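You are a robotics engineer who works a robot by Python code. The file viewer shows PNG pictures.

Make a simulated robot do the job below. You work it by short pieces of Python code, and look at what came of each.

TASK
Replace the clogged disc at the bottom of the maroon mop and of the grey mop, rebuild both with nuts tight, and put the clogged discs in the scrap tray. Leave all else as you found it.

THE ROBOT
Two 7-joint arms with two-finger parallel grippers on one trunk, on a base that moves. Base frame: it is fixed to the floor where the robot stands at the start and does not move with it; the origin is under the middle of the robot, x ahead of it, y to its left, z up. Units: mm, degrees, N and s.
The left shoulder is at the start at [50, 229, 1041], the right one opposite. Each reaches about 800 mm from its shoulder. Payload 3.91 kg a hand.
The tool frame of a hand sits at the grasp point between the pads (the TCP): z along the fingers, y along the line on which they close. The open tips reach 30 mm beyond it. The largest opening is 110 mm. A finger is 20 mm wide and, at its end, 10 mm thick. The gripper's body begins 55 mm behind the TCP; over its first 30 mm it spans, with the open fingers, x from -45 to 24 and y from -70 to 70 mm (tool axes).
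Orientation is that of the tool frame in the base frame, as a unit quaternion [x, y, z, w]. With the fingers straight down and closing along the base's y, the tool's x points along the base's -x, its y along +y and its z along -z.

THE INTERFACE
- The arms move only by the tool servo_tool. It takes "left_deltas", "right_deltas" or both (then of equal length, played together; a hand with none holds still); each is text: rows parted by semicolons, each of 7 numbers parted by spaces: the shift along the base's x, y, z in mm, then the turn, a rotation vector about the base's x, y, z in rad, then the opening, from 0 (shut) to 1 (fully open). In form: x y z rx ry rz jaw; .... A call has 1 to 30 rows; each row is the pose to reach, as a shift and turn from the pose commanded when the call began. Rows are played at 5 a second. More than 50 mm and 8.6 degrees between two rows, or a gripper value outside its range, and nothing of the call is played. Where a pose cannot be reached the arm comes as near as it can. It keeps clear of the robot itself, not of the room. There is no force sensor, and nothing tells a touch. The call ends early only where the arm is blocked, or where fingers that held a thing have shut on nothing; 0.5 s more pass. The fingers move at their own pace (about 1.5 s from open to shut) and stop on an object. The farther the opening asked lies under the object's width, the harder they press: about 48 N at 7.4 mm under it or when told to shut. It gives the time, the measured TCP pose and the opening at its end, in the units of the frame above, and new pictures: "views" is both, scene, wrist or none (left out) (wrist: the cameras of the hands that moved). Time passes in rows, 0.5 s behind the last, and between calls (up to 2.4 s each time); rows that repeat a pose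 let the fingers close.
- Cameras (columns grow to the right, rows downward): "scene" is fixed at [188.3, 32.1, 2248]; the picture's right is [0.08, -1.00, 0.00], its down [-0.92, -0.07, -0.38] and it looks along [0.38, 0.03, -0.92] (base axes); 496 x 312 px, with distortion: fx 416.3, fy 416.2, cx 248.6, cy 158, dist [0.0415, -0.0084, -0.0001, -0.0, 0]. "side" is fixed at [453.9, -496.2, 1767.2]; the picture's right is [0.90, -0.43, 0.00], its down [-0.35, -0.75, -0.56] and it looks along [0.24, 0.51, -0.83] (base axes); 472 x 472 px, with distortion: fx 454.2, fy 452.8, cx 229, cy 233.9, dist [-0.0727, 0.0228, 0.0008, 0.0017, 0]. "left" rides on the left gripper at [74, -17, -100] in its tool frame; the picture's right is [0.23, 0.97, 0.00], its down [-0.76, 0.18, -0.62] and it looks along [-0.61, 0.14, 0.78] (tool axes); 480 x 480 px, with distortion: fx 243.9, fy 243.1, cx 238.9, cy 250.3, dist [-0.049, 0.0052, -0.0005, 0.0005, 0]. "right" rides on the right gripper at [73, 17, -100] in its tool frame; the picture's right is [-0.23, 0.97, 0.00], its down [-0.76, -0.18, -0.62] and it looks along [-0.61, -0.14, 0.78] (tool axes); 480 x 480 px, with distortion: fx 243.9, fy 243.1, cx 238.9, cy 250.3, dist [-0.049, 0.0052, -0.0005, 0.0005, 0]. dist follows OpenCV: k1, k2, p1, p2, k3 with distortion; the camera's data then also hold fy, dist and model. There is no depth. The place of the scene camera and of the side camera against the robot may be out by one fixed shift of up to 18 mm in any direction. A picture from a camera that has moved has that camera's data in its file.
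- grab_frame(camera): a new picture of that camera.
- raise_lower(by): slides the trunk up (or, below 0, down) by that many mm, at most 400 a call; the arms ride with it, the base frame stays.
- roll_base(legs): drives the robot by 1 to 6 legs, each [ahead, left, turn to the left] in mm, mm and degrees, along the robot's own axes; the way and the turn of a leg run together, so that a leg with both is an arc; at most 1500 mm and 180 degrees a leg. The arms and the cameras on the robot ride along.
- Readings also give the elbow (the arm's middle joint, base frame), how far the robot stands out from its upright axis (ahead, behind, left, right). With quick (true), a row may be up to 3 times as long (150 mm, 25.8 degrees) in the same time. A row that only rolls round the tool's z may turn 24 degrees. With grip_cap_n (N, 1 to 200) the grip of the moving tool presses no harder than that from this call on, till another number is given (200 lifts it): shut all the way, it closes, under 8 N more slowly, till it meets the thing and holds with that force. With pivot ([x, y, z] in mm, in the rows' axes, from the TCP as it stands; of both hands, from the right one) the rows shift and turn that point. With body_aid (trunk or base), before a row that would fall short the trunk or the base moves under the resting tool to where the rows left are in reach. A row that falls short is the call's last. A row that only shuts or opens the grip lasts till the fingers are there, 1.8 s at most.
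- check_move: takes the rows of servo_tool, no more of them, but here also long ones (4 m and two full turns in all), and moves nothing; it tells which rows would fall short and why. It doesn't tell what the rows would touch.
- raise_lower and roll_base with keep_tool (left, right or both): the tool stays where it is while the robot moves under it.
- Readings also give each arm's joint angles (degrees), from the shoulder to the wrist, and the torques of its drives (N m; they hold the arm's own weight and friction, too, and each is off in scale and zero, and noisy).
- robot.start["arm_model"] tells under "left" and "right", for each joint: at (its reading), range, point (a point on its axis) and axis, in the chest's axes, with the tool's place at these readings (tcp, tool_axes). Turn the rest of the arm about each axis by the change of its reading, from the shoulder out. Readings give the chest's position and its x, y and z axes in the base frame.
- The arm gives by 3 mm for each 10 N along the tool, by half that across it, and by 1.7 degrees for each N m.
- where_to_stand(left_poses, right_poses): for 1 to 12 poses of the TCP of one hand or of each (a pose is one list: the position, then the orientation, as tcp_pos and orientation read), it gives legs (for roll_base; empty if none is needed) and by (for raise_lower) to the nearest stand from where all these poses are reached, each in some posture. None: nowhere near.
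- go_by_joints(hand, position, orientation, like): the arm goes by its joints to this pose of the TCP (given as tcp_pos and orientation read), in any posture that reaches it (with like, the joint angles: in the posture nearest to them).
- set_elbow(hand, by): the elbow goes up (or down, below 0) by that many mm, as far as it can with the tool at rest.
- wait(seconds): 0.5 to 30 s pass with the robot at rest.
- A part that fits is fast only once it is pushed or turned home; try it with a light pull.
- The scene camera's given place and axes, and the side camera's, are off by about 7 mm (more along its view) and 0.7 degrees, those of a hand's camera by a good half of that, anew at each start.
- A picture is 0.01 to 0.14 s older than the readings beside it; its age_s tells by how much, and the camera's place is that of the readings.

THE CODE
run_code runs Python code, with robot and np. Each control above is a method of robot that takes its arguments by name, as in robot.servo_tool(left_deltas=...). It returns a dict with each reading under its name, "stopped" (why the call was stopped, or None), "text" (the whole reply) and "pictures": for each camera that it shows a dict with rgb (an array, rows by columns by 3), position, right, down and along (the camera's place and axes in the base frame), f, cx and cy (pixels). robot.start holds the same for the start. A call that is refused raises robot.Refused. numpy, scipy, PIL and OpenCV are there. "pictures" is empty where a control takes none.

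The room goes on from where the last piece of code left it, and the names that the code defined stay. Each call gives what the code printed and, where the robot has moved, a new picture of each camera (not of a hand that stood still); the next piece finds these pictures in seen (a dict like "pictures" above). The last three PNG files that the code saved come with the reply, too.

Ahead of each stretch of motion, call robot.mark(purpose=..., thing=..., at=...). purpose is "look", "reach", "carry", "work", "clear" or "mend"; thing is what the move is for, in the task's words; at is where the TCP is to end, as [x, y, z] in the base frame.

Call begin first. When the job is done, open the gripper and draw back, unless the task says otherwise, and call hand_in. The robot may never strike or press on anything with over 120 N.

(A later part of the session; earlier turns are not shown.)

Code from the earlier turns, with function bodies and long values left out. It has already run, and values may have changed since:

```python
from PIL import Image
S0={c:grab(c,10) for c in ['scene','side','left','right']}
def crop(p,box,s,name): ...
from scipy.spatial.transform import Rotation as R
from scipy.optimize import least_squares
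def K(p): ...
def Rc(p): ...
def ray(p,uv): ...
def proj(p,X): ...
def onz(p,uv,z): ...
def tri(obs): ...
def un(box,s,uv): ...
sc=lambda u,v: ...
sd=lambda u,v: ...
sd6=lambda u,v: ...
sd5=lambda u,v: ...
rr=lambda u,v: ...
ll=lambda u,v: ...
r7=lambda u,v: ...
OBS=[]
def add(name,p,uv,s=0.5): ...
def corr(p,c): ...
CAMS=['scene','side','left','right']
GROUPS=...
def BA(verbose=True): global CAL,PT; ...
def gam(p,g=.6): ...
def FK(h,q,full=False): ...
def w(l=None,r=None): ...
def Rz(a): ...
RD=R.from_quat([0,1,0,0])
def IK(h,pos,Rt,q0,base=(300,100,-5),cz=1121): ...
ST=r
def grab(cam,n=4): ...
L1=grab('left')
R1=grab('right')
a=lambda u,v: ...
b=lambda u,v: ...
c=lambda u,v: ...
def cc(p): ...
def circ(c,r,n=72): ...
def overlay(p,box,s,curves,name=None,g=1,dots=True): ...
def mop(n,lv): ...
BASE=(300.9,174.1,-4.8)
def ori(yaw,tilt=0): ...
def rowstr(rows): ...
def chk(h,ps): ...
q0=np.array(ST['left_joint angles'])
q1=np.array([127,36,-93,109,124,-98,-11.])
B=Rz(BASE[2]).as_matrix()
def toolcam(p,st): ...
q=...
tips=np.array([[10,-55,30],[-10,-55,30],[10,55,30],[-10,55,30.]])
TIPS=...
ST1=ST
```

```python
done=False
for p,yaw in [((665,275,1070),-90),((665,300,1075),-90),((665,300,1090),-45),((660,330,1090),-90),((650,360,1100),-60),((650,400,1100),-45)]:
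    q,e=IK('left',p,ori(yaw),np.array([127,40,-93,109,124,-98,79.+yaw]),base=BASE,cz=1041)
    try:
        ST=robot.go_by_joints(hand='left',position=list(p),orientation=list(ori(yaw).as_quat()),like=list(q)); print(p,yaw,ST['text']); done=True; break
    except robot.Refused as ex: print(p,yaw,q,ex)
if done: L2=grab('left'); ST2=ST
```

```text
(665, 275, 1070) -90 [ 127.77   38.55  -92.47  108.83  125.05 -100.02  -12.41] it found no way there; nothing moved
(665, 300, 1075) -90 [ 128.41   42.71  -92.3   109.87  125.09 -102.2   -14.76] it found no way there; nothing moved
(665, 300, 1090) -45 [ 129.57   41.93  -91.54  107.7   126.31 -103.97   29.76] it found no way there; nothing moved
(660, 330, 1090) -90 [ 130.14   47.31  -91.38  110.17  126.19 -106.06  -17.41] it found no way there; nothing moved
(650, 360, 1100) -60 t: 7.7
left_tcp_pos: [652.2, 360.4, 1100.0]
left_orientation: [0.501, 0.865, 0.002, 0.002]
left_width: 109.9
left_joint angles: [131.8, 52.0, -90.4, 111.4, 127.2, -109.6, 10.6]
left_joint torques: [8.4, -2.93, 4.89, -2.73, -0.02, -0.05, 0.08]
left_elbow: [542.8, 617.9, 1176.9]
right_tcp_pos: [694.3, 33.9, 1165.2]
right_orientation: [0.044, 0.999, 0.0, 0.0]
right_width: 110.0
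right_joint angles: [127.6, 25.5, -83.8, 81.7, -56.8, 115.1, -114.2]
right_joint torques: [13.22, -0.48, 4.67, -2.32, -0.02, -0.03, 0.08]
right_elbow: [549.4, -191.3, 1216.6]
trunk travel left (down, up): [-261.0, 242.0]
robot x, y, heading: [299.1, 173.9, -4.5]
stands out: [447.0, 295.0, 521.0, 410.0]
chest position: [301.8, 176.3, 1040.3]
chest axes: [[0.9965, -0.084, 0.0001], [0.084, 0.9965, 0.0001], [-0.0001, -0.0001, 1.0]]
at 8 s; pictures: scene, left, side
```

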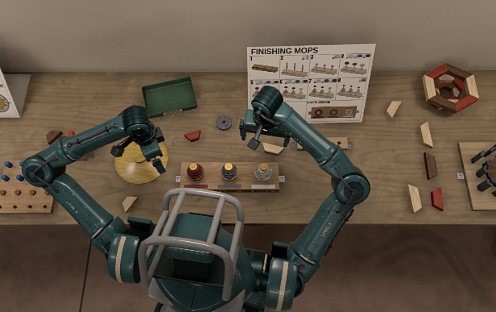

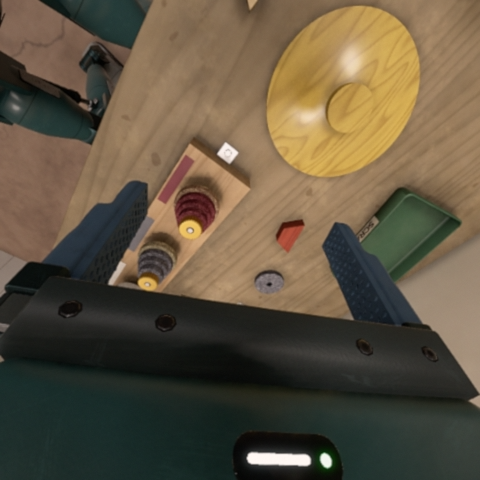

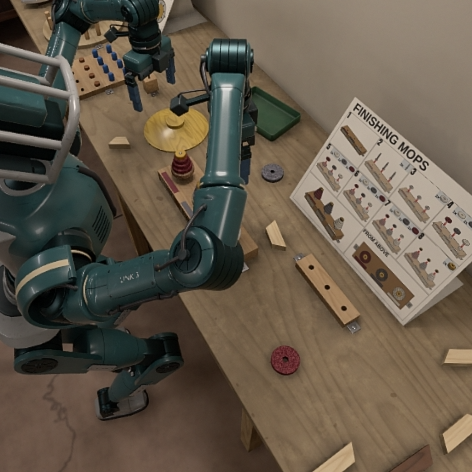

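```python
CMD={'left':np.array([650,360,1100,-60,0,110.]),'right':np.array([693,34,1165,-5,0,110.])}  # x y z yaw tilt jaw
def line(a,b,step=40,ang=20,n=None,ease=False):
    a=np.array(a,float);b=np.array(b,float)
    if abs(b[4]-a[4])>1e-6: ang=min(ang,8)
    if n is None: n=max(1,int(np.ceil(max(np.linalg.norm(b[:3]-a[:3])/step,np.hypot(b[3]-a[3],b[4]-a[4])/ang)-1e-9)))
    return [a+(b-a)*(i+1)/n for i in range(n)]
def torows(h,poses):
    c=CMD[h];out=[]
    for p in poses:
        if abs(p[4])<1e-9 and abs(c[4])<1e-9: rv=np.array([0,0,np.radians(p[3]-c[3])])
        else: rv=(ori(p[3],p[4])*ori(c[3],c[4]).inv()).as_rotvec()
        out.append(np.r_[p[:3]-c[:3],rv,np.clip(p[5]/110,0,1)])
    return rowstr(out)
def yawof(st,h):
    v=(R.from_quat(st[h+'_orientation'])*ori(CMD[h][3],CMD[h][4]).inv()).as_rotvec(degrees=True); return v
LOG=[]
def report(hs):
    for h in hs: print(h,'cmd',CMD[h],'tcp',ST[h+'_tcp_pos'],'err',np.array(ST[h+'_tcp_pos'])-CMD[h][:3],'rot err',yawof(ST,h),'w',ST[h+'_width'],'\n   q',ST[h+'_joint angles'],'tq',ST[h+'_joint torques'])
    print('   t',ST['t'],'chest',ST['chest position'],'stopped',ST['stopped'])
def play(left=None,right=None,check=False,**kw):
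    global ST
    d={k:[np.array(p,float) for p in v] for k,v in dict(left=left,right=right).items() if v is not None}
    n=max(len(v) for v in d.values())
    for k in d: d[k]+= [d[k][-1]]*(n-len(d[k]))
    a={k+'_deltas':torows(k,v) for k,v in d.items()}
    if check: print(n,robot.check_move(**a)['text']); return
    ST=robot.servo_tool(**a,**kw)
    for k in d: CMD[k]=d[k][-1].copy()
    LOG.append(({k:v.copy() for k,v in CMD.items()},ST)); report(d)
    if ST['stopped']: print(ST['text']); raise RuntimeError('stopped')
def P(h,**k):
    c=CMD[h].copy()
    for i,n in enumerate(['x','y','z','yaw','tilt','jaw']):
        if n in k: c[i]=k[n]
        if 'd'+n in k: c[i]+=k['d'+n]
    return c
def shot(h,n=3):
    p=grab(h,n); p['st']=ST; p['cmd']=CMD[h].copy(); return p
L2['st']=ST2;L1['st']=ST1;R1['st']=ST1;S0['left']['st']=robot.start;S0['right']['st']=robot.start
path=line(CMD['left'],[665,261,1015,-235,0,46])
play(left=path,check=True)
play(left=path)
L3=shot('left')
crop(L2,(110,125,310,305),6,'a.png');crop(L3,(120,80,360,300),5,'b.png')
```

```text
9 every row is in reach
Traceback (most recent call last):
  File "code15", line 42, in <module>
    play(left=path)
    ~~~~^^^^^^^^^^^
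  File "code15", line 27, in play
    ST=robot.servo_tool(**a,**kw)
Refused: row 1 steps farther than a row can; nothing moved
at 8 s; pictures: scene, side
```

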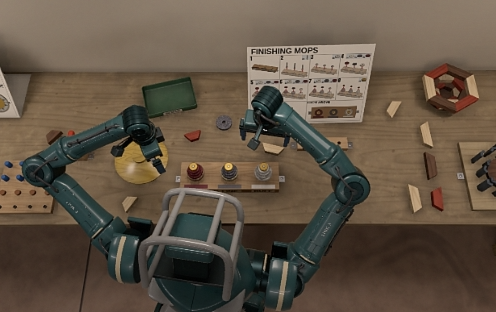

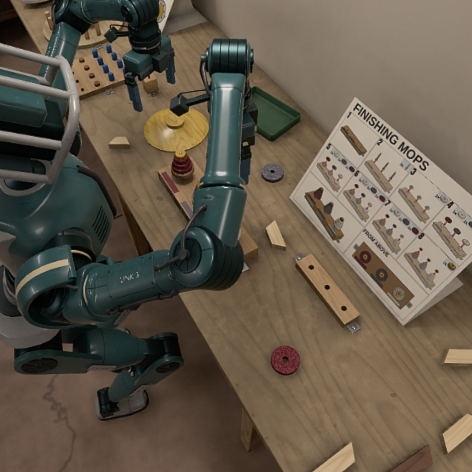

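```python
def line(a,b,step=40,ang=8.4,n=None):
    a=np.array(a,float);b=np.array(b,float)
    if n is None: n=max(1,int(np.ceil(max(np.linalg.norm(b[:3]-a[:3])/step,np.hypot(b[3]-a[3],b[4]-a[4])/ang)-1e-9)))
    return [a+(b-a)*(i+1)/n for i in range(n)]
play(left=line(CMD['left'],[665,261,1012,-215,0,46]))
L3=shot('left')
crop(L2,(110,125,310,305),6,'a.png');crop(L3,(120,80,360,300),5,'b.png')
```

```text
left cmd [ 665.  261. 1012. -215.    0.   46.] tcp [663.6, 261.8, 1012.9] err [-1.4  0.8  0.9] rot err [ 0.18 -0.18 -0.28] w 45.9 
   q [108.3, 37.0, -78.9, 114.8, 113.0, -103.4, -128.5] tq [11.07, 0.45, 5.63, -1.7, 0.0, 0.08, 0.16]
   t 12.0 chest [301.9, 176.4, 1040.8] stopped None
at 12 s; pictures: scene, left, side, a.png, b.png
```

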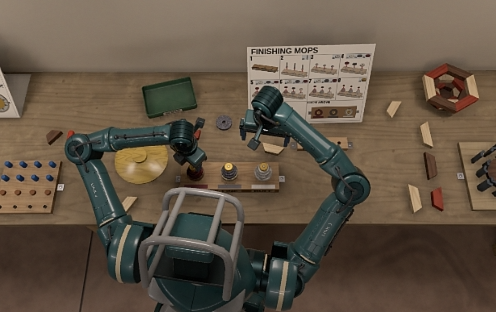

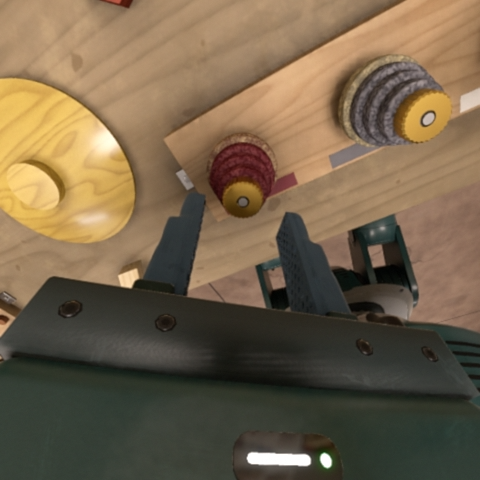

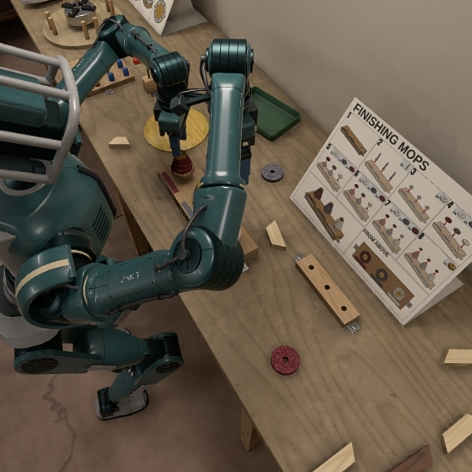

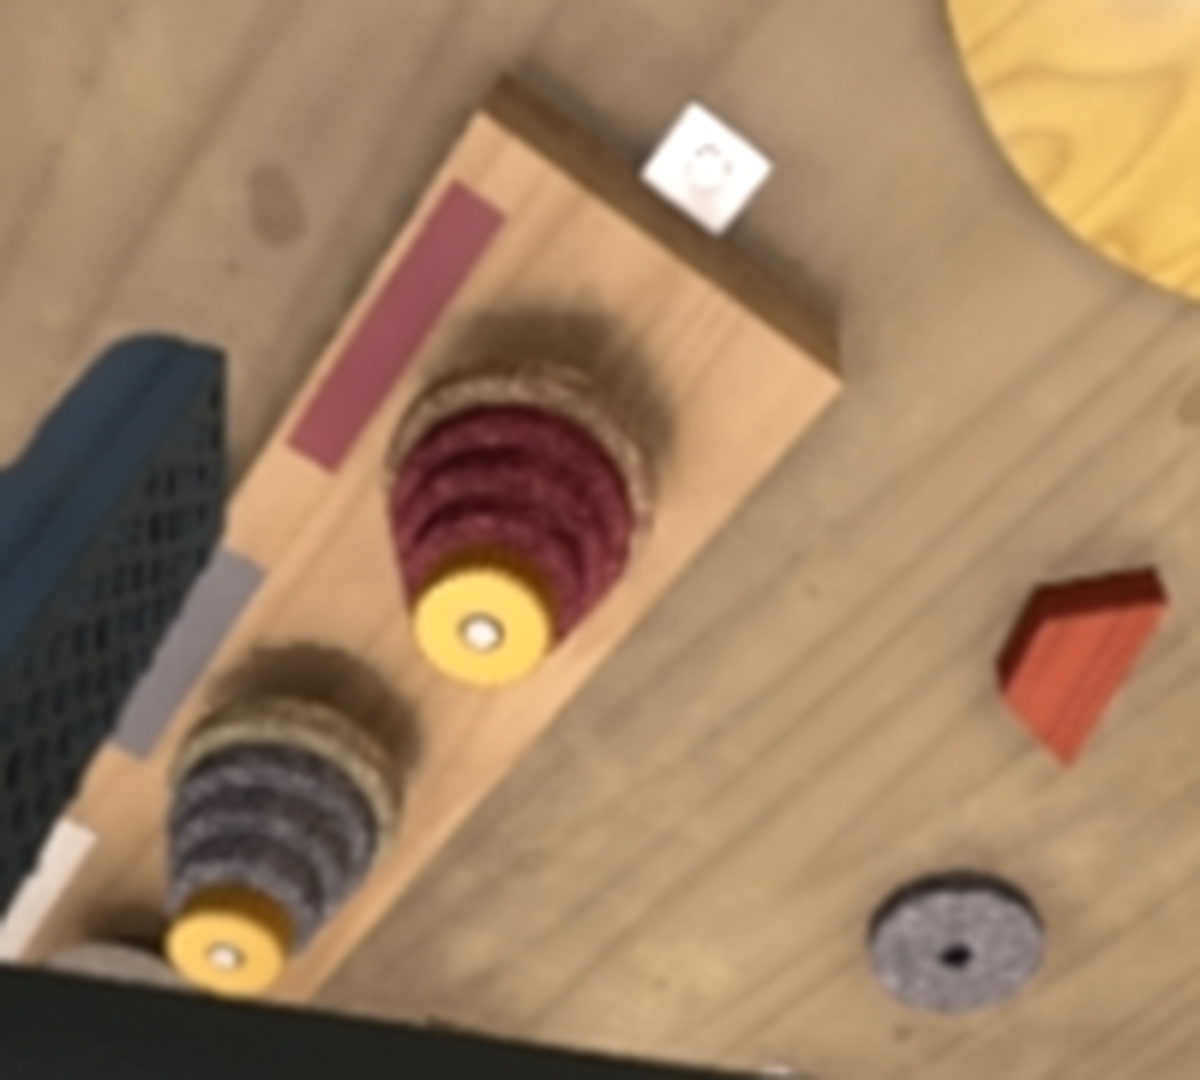

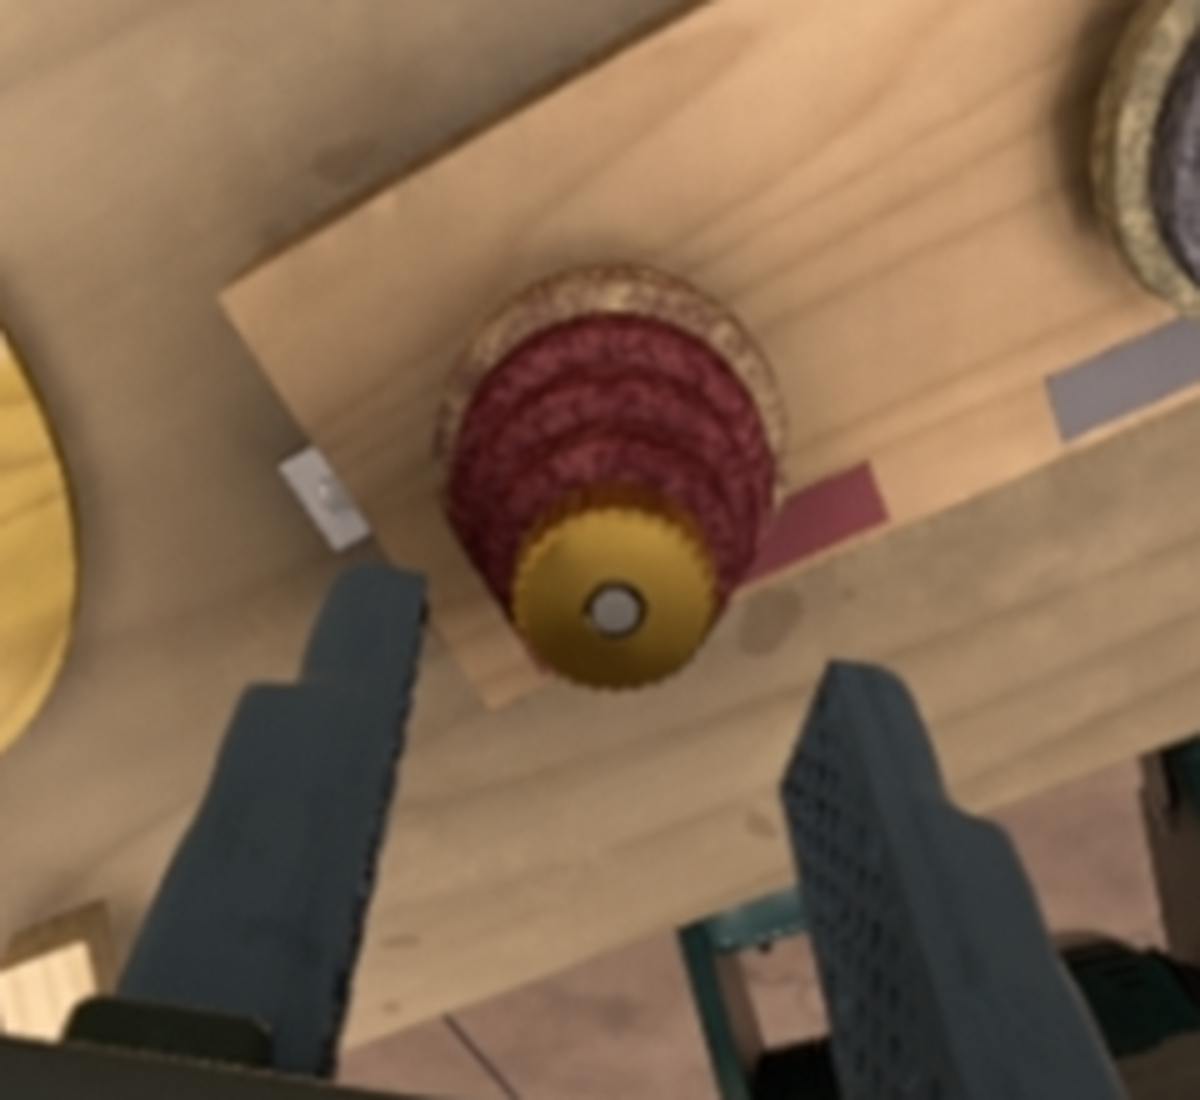

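```python
a=lambda u,v:un((110,125),6,(u,v)); b=lambda u,v:un((120,80),5,(u,v))
for n,uv in dict(nutM=(481,633),nutG=(225,957),mFL=(457,177),mBL=(506,216),mFR=(285,446),mBR=(335,475),gBL=(267,573),gBR=(142,762),wFL=(66,817),wBL=(97,832),cornerFL=(480,109),cornerBL=(843,385),screwL=(708,168),knot1=(275,205),greyspare=(955,956)).items(): add(n,L2,a(*uv),.35)
for n,uv in dict(nutM=(615,608),mFR=(890,519),mBR=(869,460),gBL=(1044,378),gFL=(1062,443),cornerFL=(493,709),cornerBL=(217,296),knot1=(771,621)).items(): add(n,L3,b(*uv),.35)
add('nutG',L3,(428,118.7),.6)
TIPS+=[('left',(10,-1,45.9),b(428,574)),('left',(10,1,45.9),b(831,657)),('left',(-10,1,45.9),b(780,786))]
NOM={}
for h,lst in dict(left=[S0['left'],L1,L2,L3],right=[S0['right'],R1]).items():
    qs=[toolcam(p,p['st']) for p in lst]; q=dict(qs[0])
    for k in('position','right','down','along'): q[k]=np.mean([x[k] for x in qs],0)
    print(q['position'],q['right'],q['down'],q['along']); NOM[h]=q
NOM['left']['position']=np.array([74,-17,-100.]);NOM['right']['position']=np.array([73.4,16.6,-100.])
def BA(verbose=True):
    global CAL,PT,VC,TIPP
    names=sorted({o[0] for o in OBS})
    X0=[PT[n] if n in PT else tri([(o[1],o[2]) for o in OBS if o[0]==n])[0] for n in names]
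    views={id(o[1]):o[1] for o in OBS}; vid=list(views); nv=len(vid)
    vo={v:[(names.index(o[0]),o[2],o[3]) for o in OBS if id(o[1])==v] for v in vid}
    def f(x):
        c=dict(zip(CAMS,x[:24].reshape(4,6))); tp=x[24:27]; vc=x[27:27+6*nv].reshape(-1,6); XX=x[27+6*nv:].reshape(-1,3); X=dict(zip(names,XX)); r=[]
        for i,v in enumerate(vid):
            p=views[v]; q=corr(p,c[p['cam']]+vc[i]); o=vo[v]
            r+=list(((proj(q,XX[[k[0] for k in o]])-np.array([k[1] for k in o]))/np.array([k[2] for k in o])[:,None]).ravel())
        nq={h:corr(NOM[h],c[h]) for h in NOM}
        for h,(tx,sg,wd),uv in TIPS: r+=list((proj(nq[h],[tx+np.sign(tx)*tp[0],sg*(wd/2+tp[1]),30+tp[2]])[0]-uv)/.35)
        r+=list(tp/[.5,.4,.4])
        for i,v in enumerate(vid):
            p=views[v]
            s=[.01]*6 if p['cam'] in('scene','side') else ([1.5]*3+[.15]*3 if p['st'] is robot.start else [.6]*3+[.1]*3)
            r+=list(vc[i]/s)
        for k in CAMS: r+=list(c[k]/(np.array([11,11,14,.5,.5,.5]) if k in('scene','side') else np.array([2.5,2.5,3,.3,.3,.3])))
        for g in GROUPS:
            z=np.array([X[n][2] for n in g if n in X]); r+=list((z-z.mean())/.3)
        return np.array(r)
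    s=least_squares(f,np.r_[np.zeros(27+6*nv),np.ravel(X0)],loss='soft_l1',f_scale=2)
    CAL=dict(zip(CAMS,s.x[:24].reshape(4,6))); TIPP=s.x[24:27]; VC=dict(zip(vid,s.x[27:27+6*nv].reshape(-1,6))); PT=dict(zip(names,s.x[27+6*nv:].reshape(-1,3)))
    if verbose:
        m=2*len(OBS);print('rms',np.sqrt(np.mean(s.fun[:m]**2)),'tips',s.fun[m:m+2*len(TIPS)],TIPP); print(CAL)
        for v in vid: print(views[v]['cam'],VC[v])
        for n in names:
            if n[:3] in('nut','kno','gre','mar','cor','tip'): print(n,PT[n])
GROUPS[0].append('cornerBL')
BA()
def cc(p): return corr(p,CAL[p['cam']]+VC.get(id(p),0))
def tc(p):
    q=dict(NOM[p['cam']]); q['rgb']=p['rgb']; return q
# nut in the tool frame
def intool(p,X):
    w=cc(p);t=corr(NOM[p['cam']],CAL[p['cam']]); return t['position']+Rc(t).T@Rc(w)@(np.array(X)-w['position'])
print(intool(L3,PT['nutM']))
zn=PT['nutM'][2]
lv=[(zn,26),(zn-11,26),(zn-11,34),(zn-23,42),(zn-35,50),(zn-47,58)]
overlay(L3,(190,120,300,230),9,mop('nutM',lv),'a.png',.7)
overlay(L3,(330,40,470,160),8,mop('nutG',lv),'b.png',.7)
overlay(L2,(125,175,235,295),9,mop('nutG',lv)+mop('nutM',lv),'c.png',.7)
```

```text
[ 73.66 -18.6  -99.32] [0.23 0.97 0.  ] [-0.76  0.18 -0.62] [-0.61  0.14  0.78]
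[  73.86   15.59 -100.15] [-0.23  0.97  0.  ] [-0.76 -0.18 -0.62] [-0.61 -0.14  0.78]
rms 0.5899252234945614 tips [ 0.14 -0.27  0.67 -0.53 -0.89 -0.14  0.33  0.57  0.38  0.64 -0.7  -0.75  0.04 -0.94 -0.02  1.25 -0.58  0.15 -0.35  0.09 -0.41  0.53] [-0.33  1.07 -0.05]
{'scene': array([-3.72,  6.99, 17.96,  0.1 ,  0.26,  0.35]), 'side': array([-8.99, 11.88, -7.68,  0.31,  0.42, -0.36]), 'left': array([-2.65, -1.23,  2.55, -0.05, -0.09, -0.31]), 'right': array([-1.03, -1.41, -3.69, -0.38,  0.08, -0.04])}
scene [-0.  0.  0.  0.  0.  0.]
side [-0.  0. -0.  0.  0. -0.]
right [ 0.4   0.24 -0.79  0.03 -0.04  0.04]
left [ 0.42  0.09 -0.18  0.02 -0.02 -0.04]
left [-0.21 -0.09  0.1  -0.02  0.03 -0.04]
right [ 0.23 -0.29  0.15 -0.07 -0.   -0.01]
left [ 0.93 -0.47 -0.27 -0.02 -0.12  0.06]
left [ 1.81 -0.02 -0.56 -0.03 -0.06  0.02]
cornerBL [707.46 318.38 875.66]
cornerBR [736.49 -19.77 875.53]
cornerFL [608.34 310.28 875.25]
cornerFR [637.21 -27.65 875.48]
greyspare [888.3  190.57 853.47]
knot1 [586.54 247.49 839.46]
knot2 [568.49   8.58 839.49]
marspare [ 667.7  -273.86  853.49]
nutG [671.76 145.27 961.59]
nutM [662.44 259.81 961.58]
nutW [681.91  30.79 961.6 ]
[ 0.15  0.69 50.26]
at 12 s; pictures: a.png, b.png, c.png
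```

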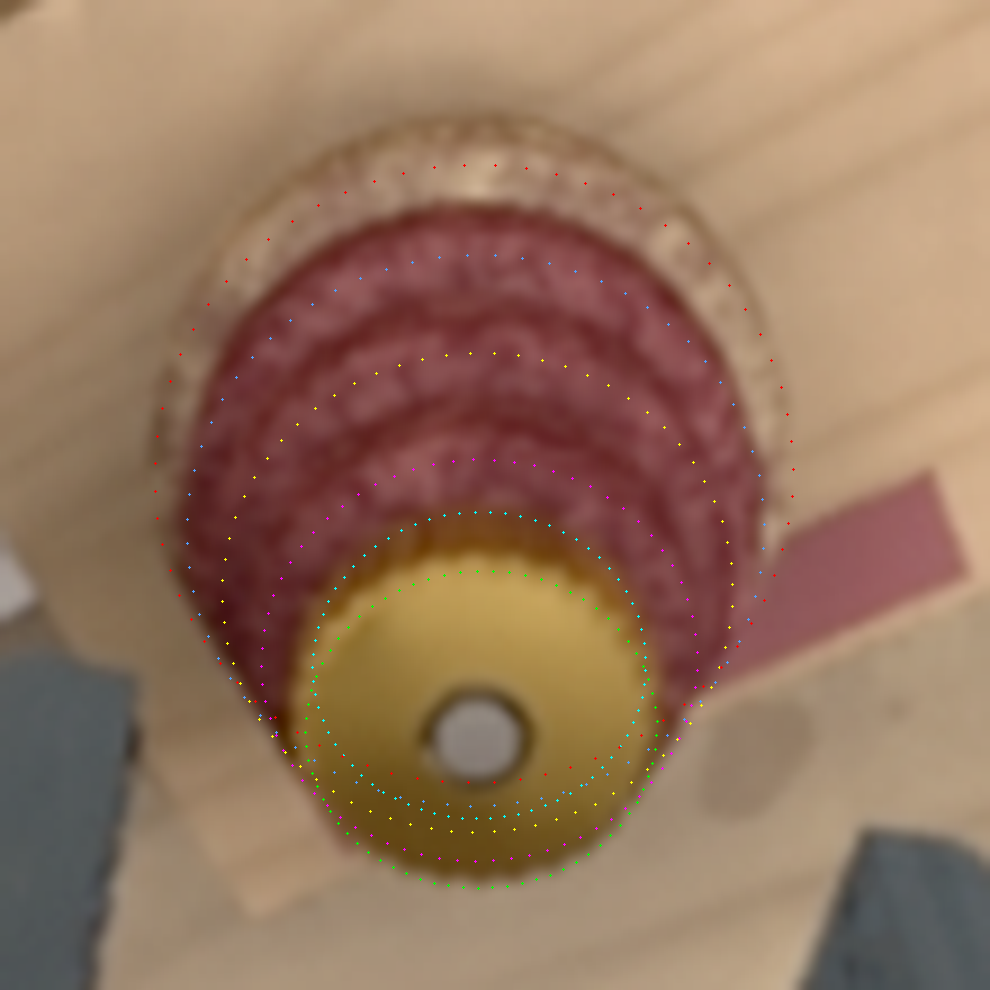

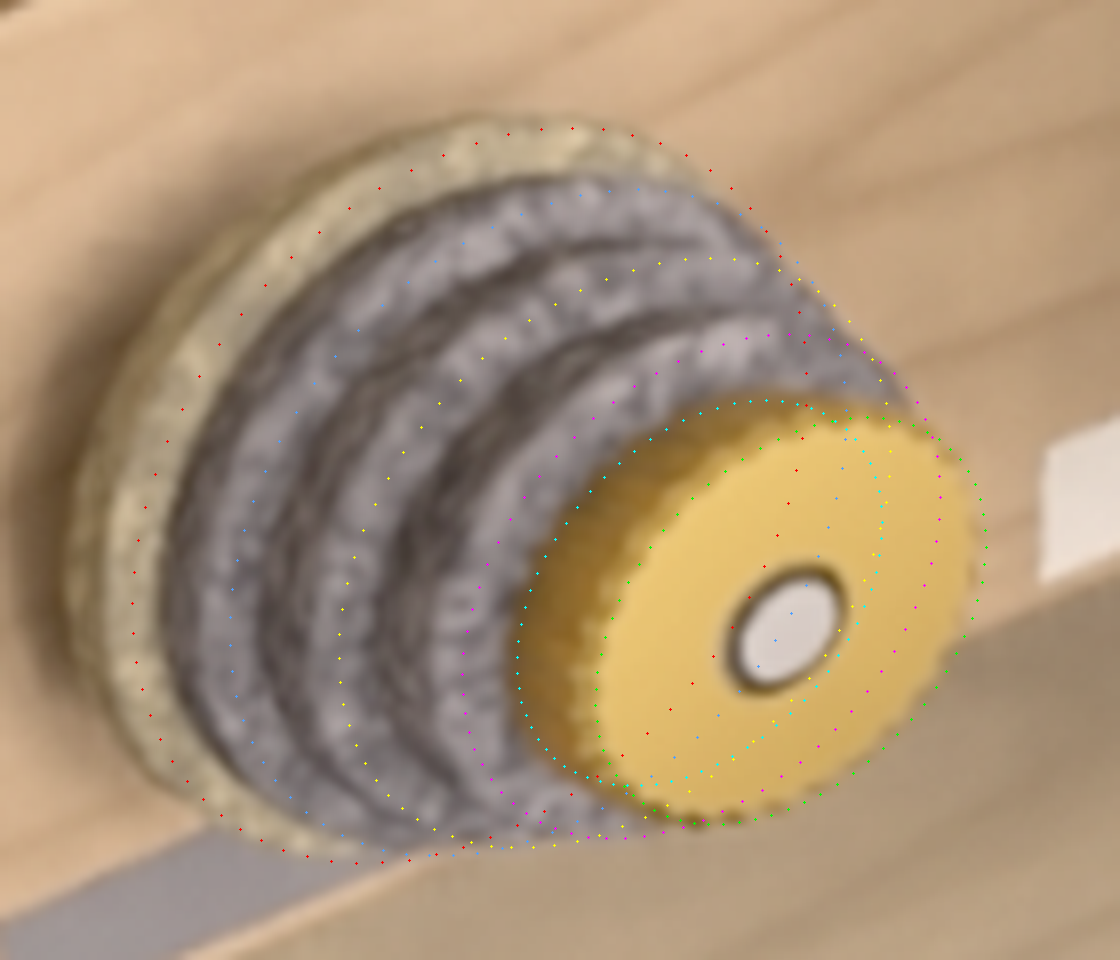

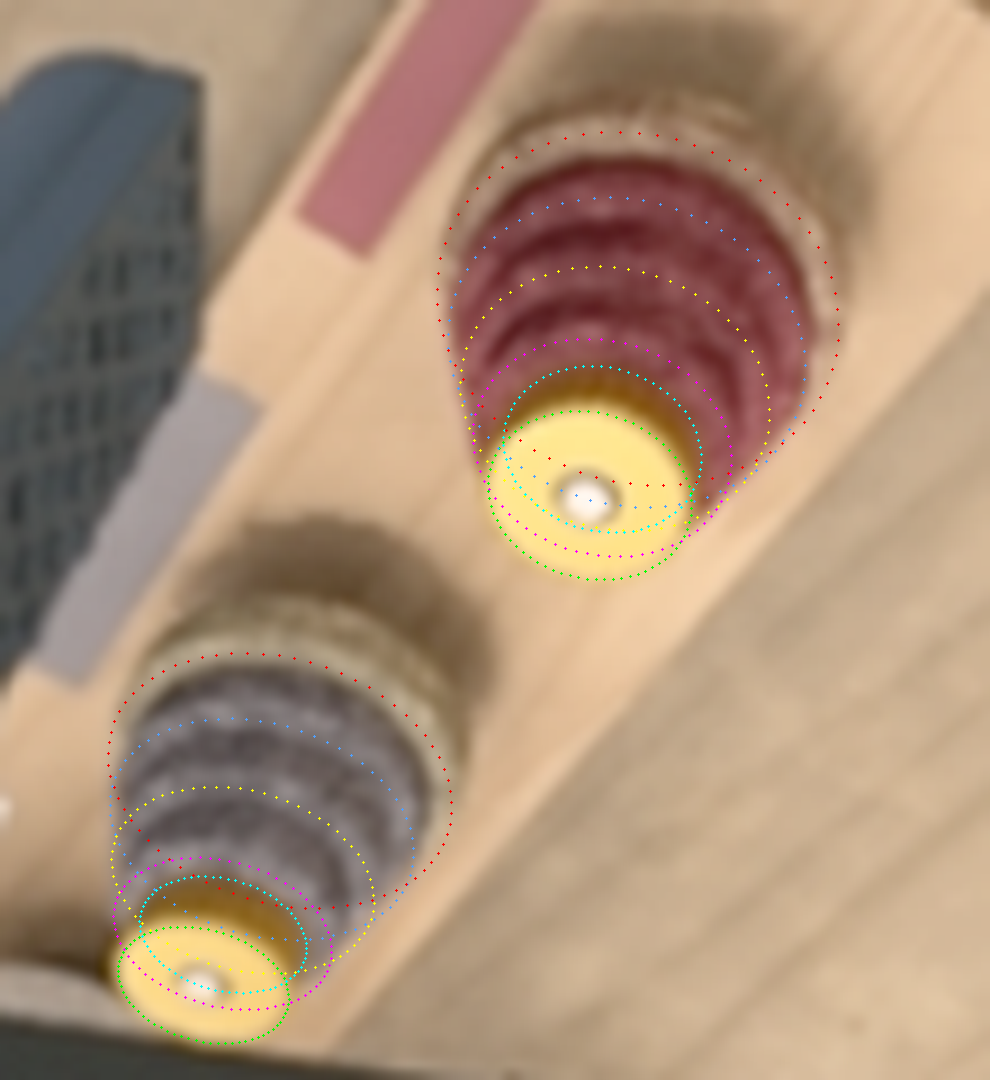

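```python
play(left=line(CMD['left'],[664.7,260.35,982.5,-248,0,40]))
L4=shot('left')
def tov(p,box,s,curves,name,g=.7):
    overlay(tc(p),box,s,curves,name,g)
def tmop(x,y,z): return [circ([x,y,z+dz],d/2) for dz,d in[(0,7),(1.5,27),(11.5,27),(11.5,35),(23.5,43),(35.5,51),(47.5,59)]]
def tcam(h): return corr(NOM[h],CAL[h])
tov(L4,(180,130,310,270),8,tmop(0,0,20.76),'a.png')
for p in (L1,L2,L3,L4): print(toolcam(p,p['st'])['position'])
```

```text
left cmd [ 664.7   260.35  982.5  -248.      0.     40.  ] tcp [665.1, 260.8, 981.8] err [ 0.4   0.45 -0.7 ] rot err [0.   0.   0.02] w 41.2 
   q [102.1, 37.4, -77.3, 117.5, 108.1, -103.1, -160.0] tq [11.47, 0.6, 5.53, -1.38, 0.04, 0.13, 0.12]
   t 13.1 chest [302.0, 176.4, 1040.5] stopped None
[ 74.06 -18.24 -99.35]
[ 72.39 -21.6  -99.63]
[ 73.46 -17.2  -98.37]
[ 73.33 -14.9  -98.8 ]
at 13 s; pictures: scene, left, side, a.png
```

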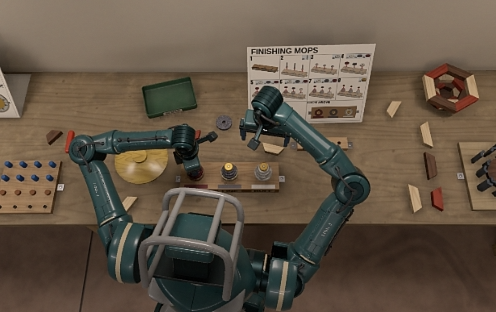

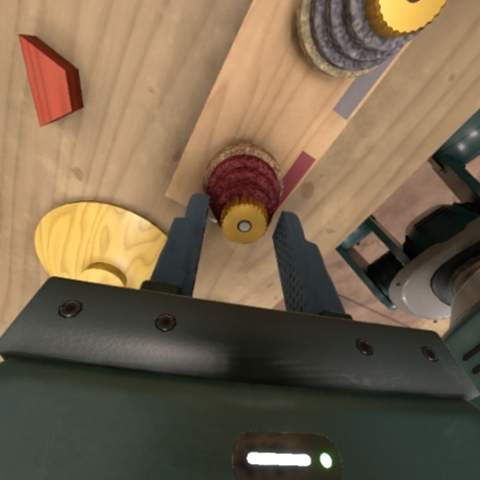

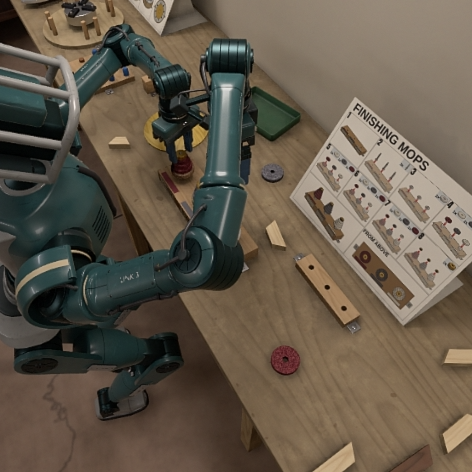

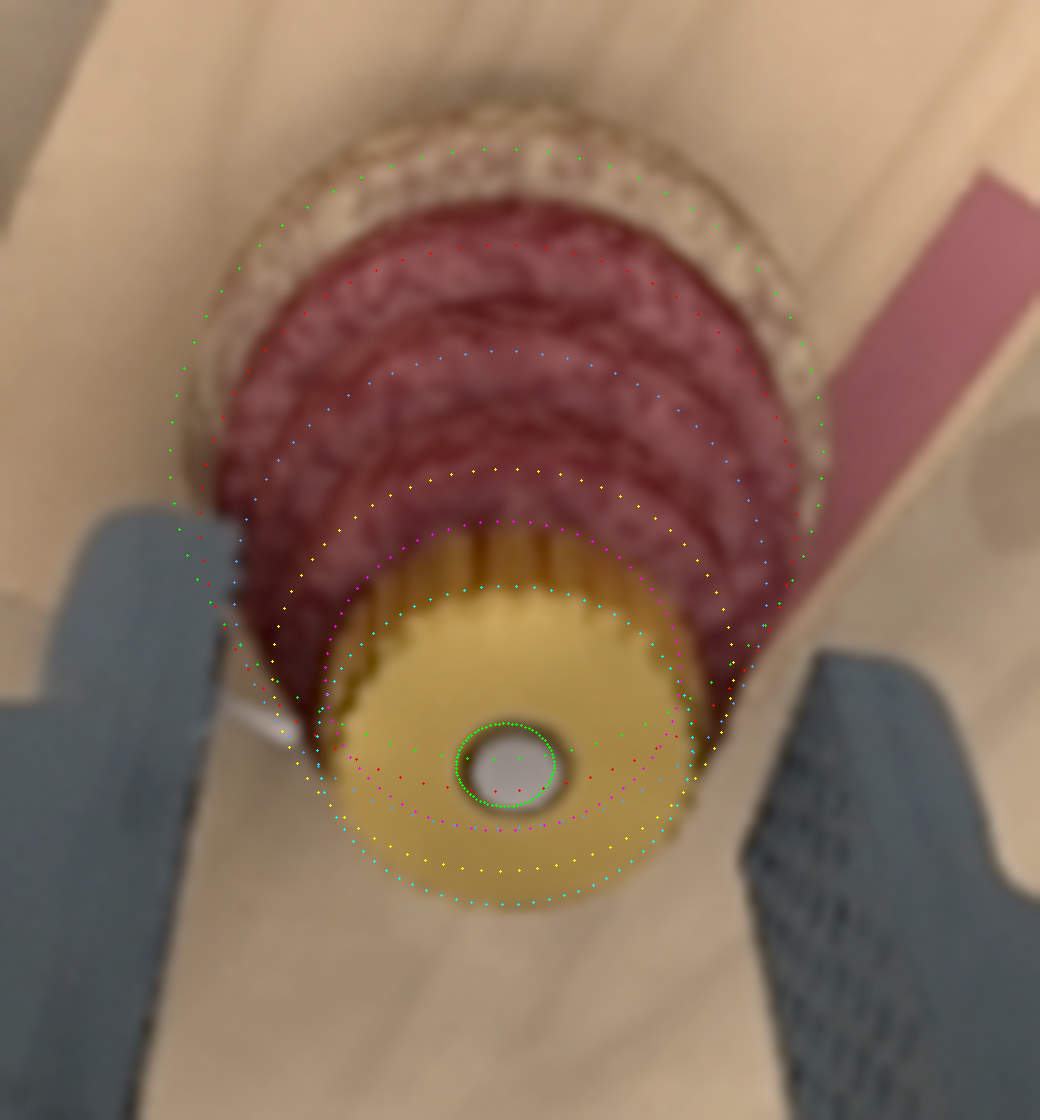

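```python
robot.mark(purpose='work',thing='nut of the maroon mop',at=[664.2,260.2,983])
Ra=shot('right')
g=P('left',x=664.2,y=260.2,jaw=0)
g2=g.copy(); g2[3]+=64
play(left=[P('left',x=664.2,y=260.2,jaw=34),g]+line(g,g2,ang=16))
L5=shot('left');Rb=shot('right')
tov(L5,(180,130,310,270),8,tmop(0,0,20.76)[:3],'a.png')
def side(ims,box,s,name,g=.7):
    o=[np.array(Image.fromarray(gam(p,g)).crop(box).resize((int((box[2]-box[0])*s),int((box[3]-box[1])*s)),Image.LANCZOS)) for p in ims]
    Image.fromarray(np.hstack(o)).save(name)
side([Ra,Rb],(375,0,480,90),7,'b.png')
```

```text
left cmd [ 664.2  260.2  982.5 -184.     0.     0. ] tcp [664.2, 260.2, 980.2] err [ 0.   0.  -2.3] rot err [ 0.45 -0.13  0.22] w 25.6 
   q [107.6, 37.9, -83.4, 117.5, 110.4, -99.1, -97.0] tq [12.42, 0.03, 6.42, -2.35, 0.0, 0.76, 0.14]
   t 15.2 chest [302.0, 176.5, 1040.5] stopped None
at 15 s; pictures: scene, left, side, a.png, b.png
```

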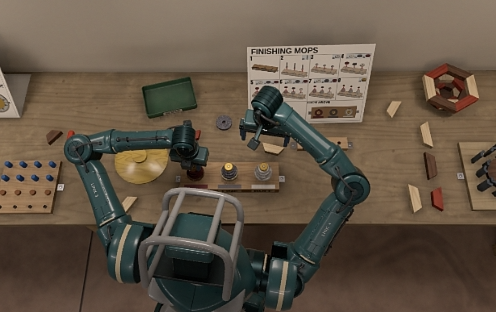

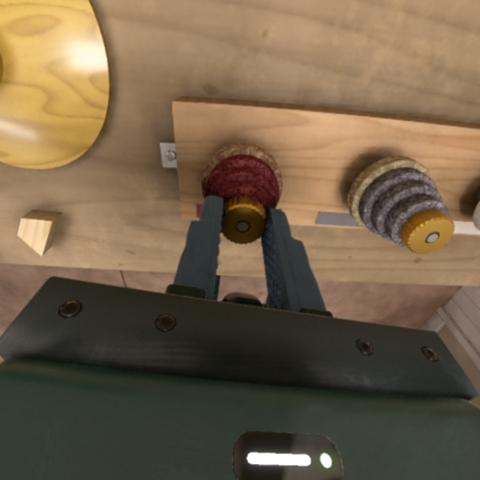

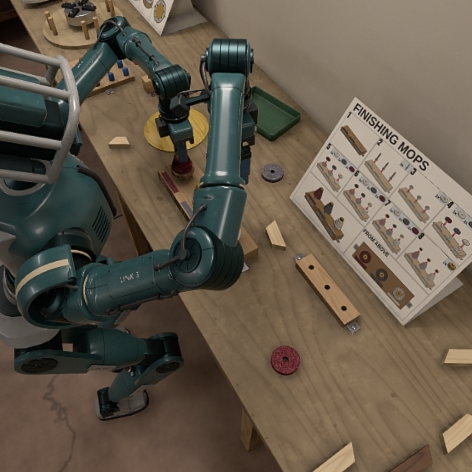

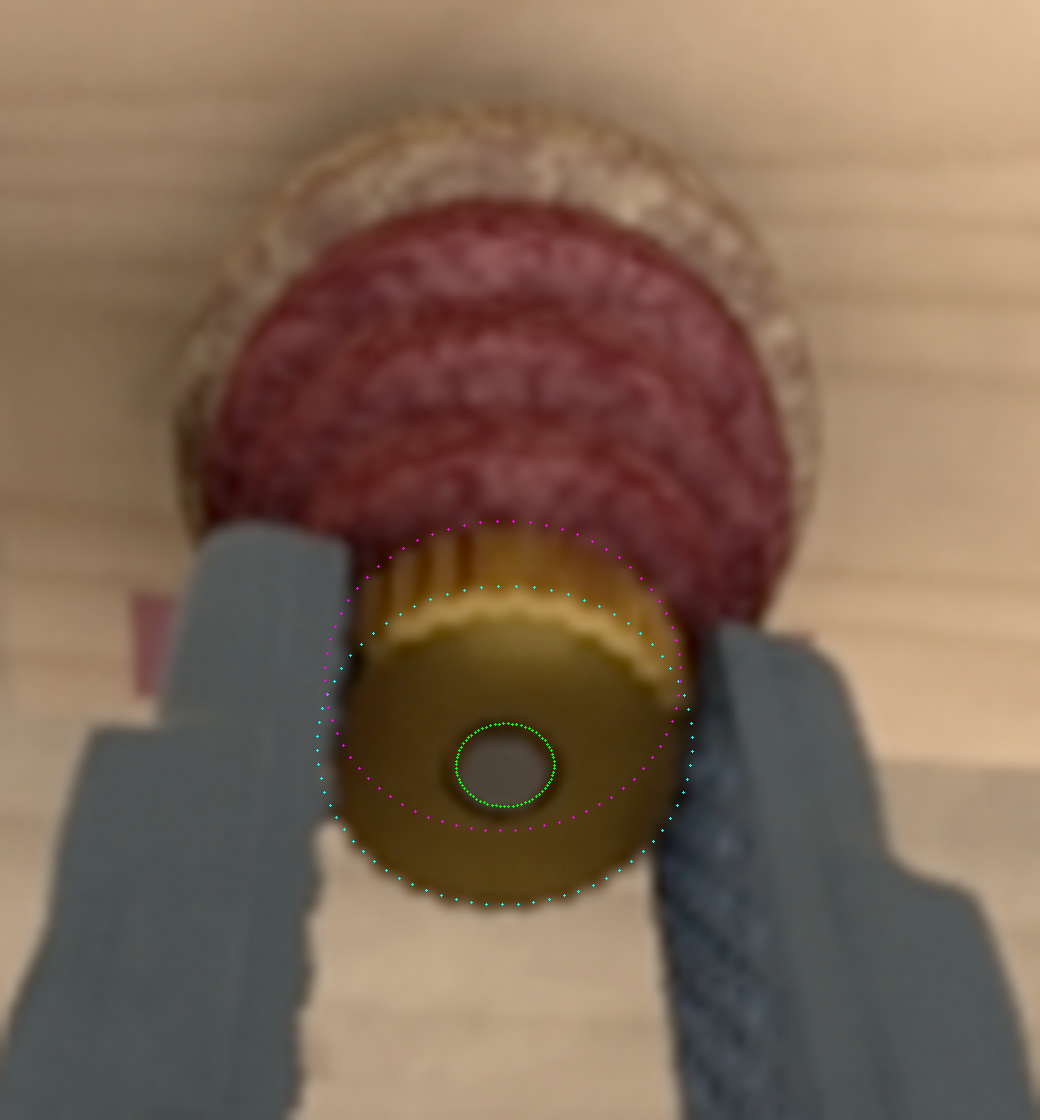

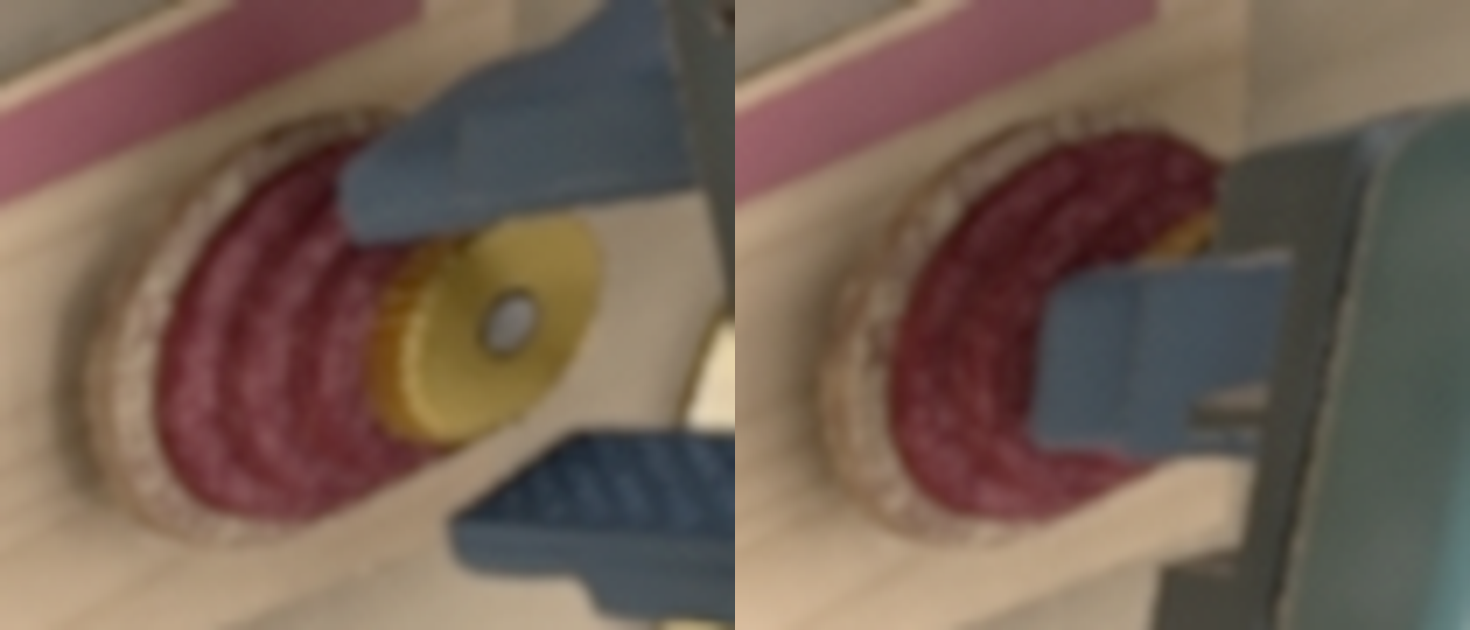

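```python
try:
    play(left=line(CMD['left'],P('left',yaw=76,dz=1.5),ang=22))
except robot.Refused as ex:
    print(ex); play(left=line(CMD['left'],P('left',yaw=76),ang=22))
L6=shot('left');Rc_=shot('right')
tov(L6,(180,130,310,270),8,tmop(0,0,20.76)[:3],'a.png')
side([Ra,Rc_],(375,0,480,90),7,'b.png')
```

```text
left cmd [664.2 260.2 984.   76.    0.    0. ] tcp [663.5, 259.8, 982.9] err [-0.7 -0.4 -1.1] rot err [0.02 0.16 0.19] w 25.6 
   q [138.8, 33.0, -118.6, 117.3, 127.1, -75.6, 149.9] tq [11.58, -0.04, 6.59, -4.38, 0.1, 0.5, 0.17]
   t 18.0 chest [302.2, 176.5, 1040.2] stopped None
at 18 s; pictures: scene, left, side, a.png, b.png
```

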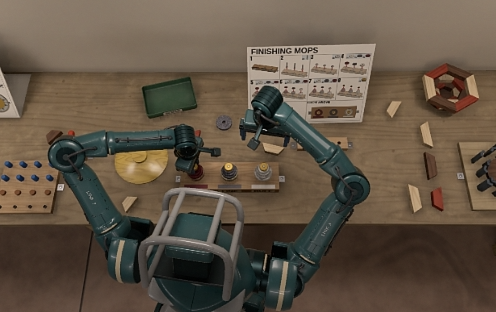

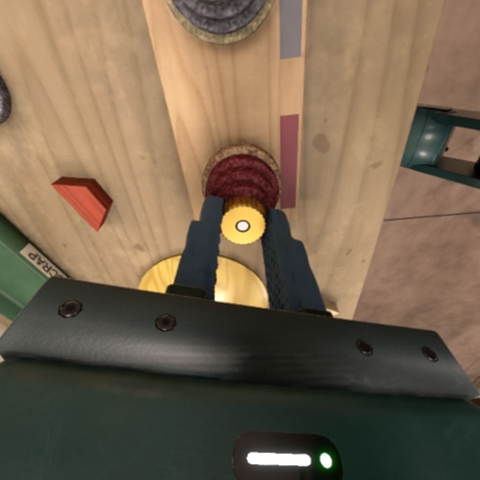

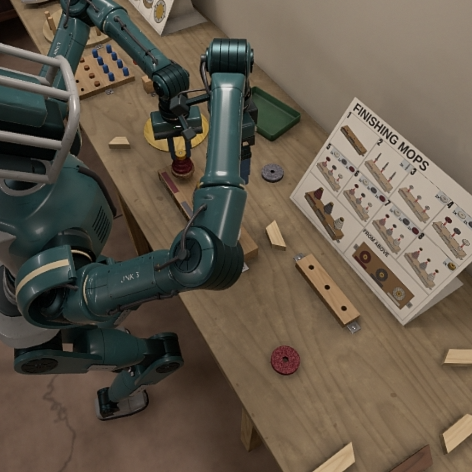

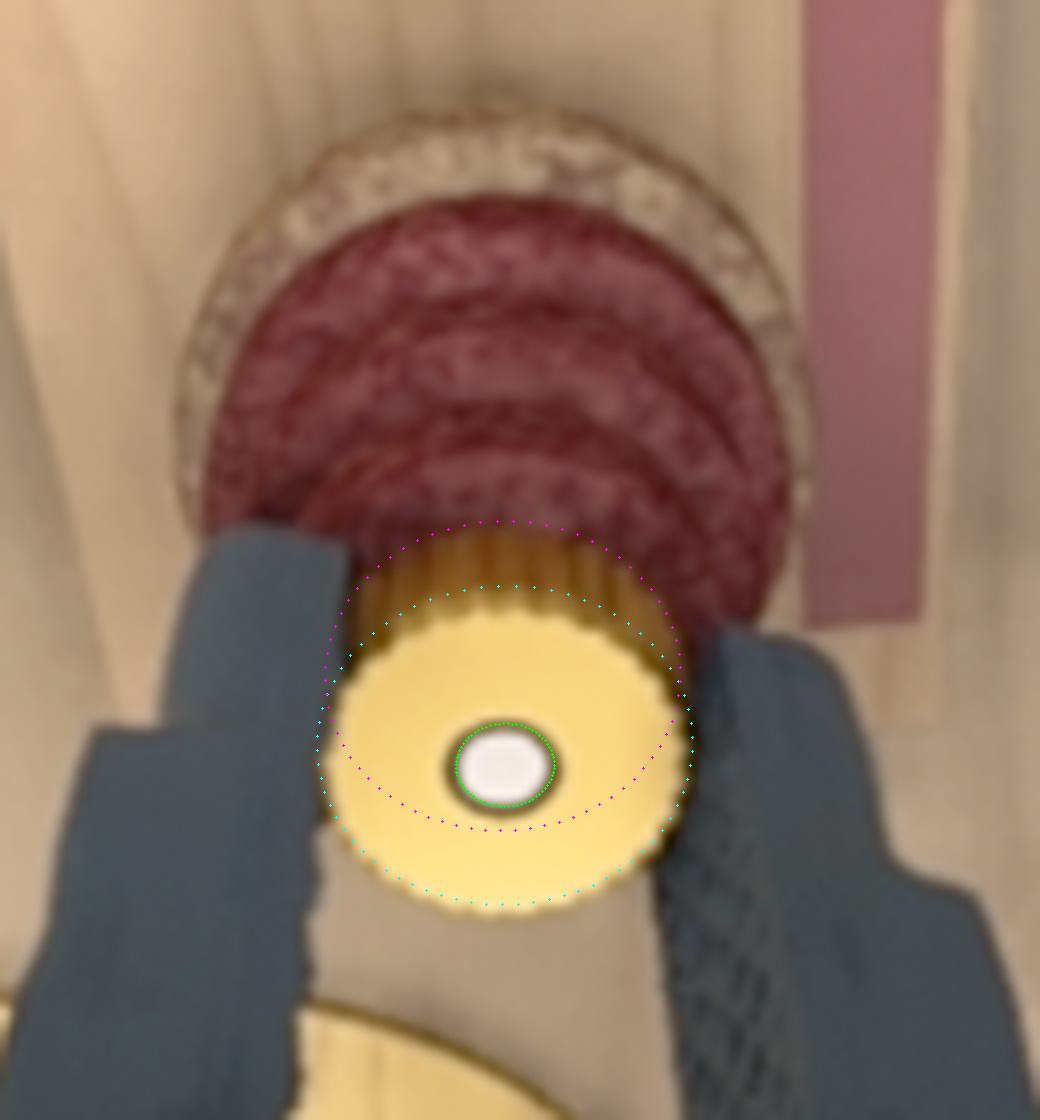

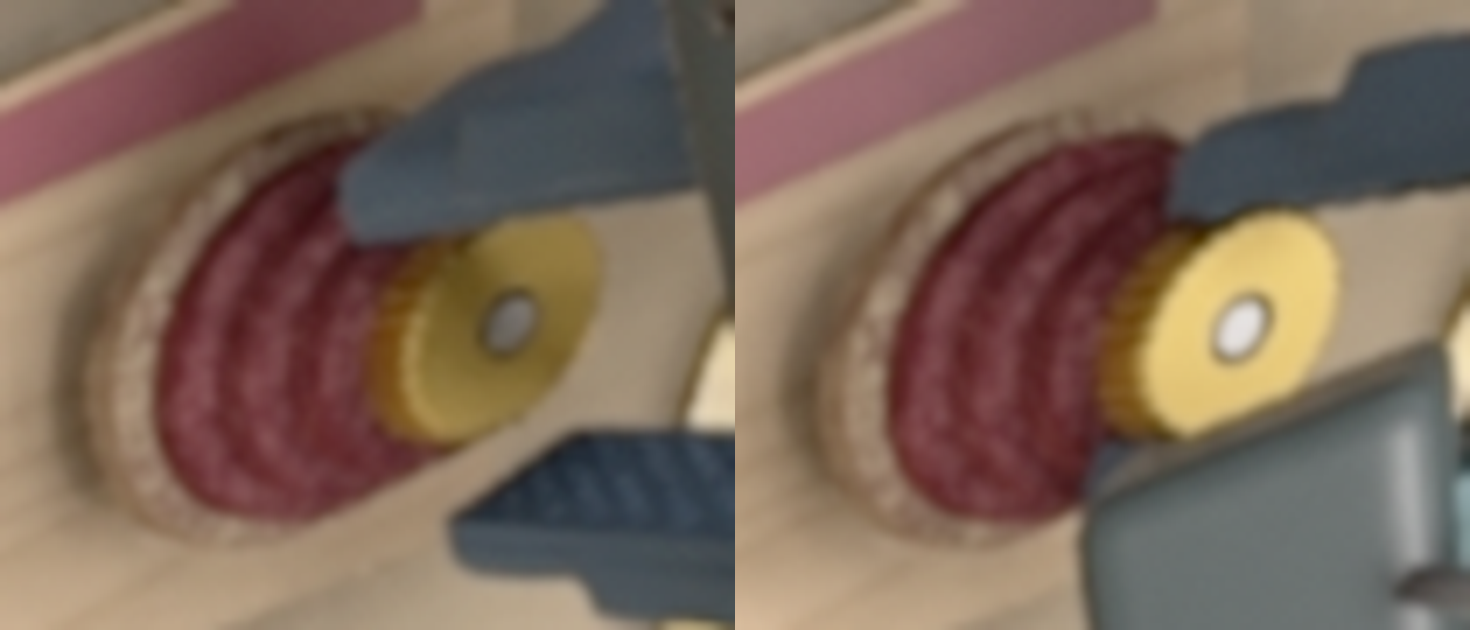

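```python
play(left=[P('left',dz=3)])
L7=shot('left');Rd=shot('right')
side([L4,L6,L7],(205,170,285,255),6,'a.png')
side([Rc_,Rd],(375,0,480,90),7,'b.png')
```

```text
left cmd [664.2 260.2 987.   76.    0.    0. ] tcp [663.4, 260.9, 987.8] err [-0.8  0.7  0.8] rot err [-0.23  0.11 -0.06] w 25.6 
   q [139.1, 33.1, -118.2, 116.9, 127.5, -76.1, 149.7] tq [10.89, 0.11, 5.52, -4.16, -0.05, 0.17, 0.04]
   t 18.7 chest [301.9, 176.3, 1040.3] stopped None
at 19 s; pictures: scene, left, side, a.png, b.png
```

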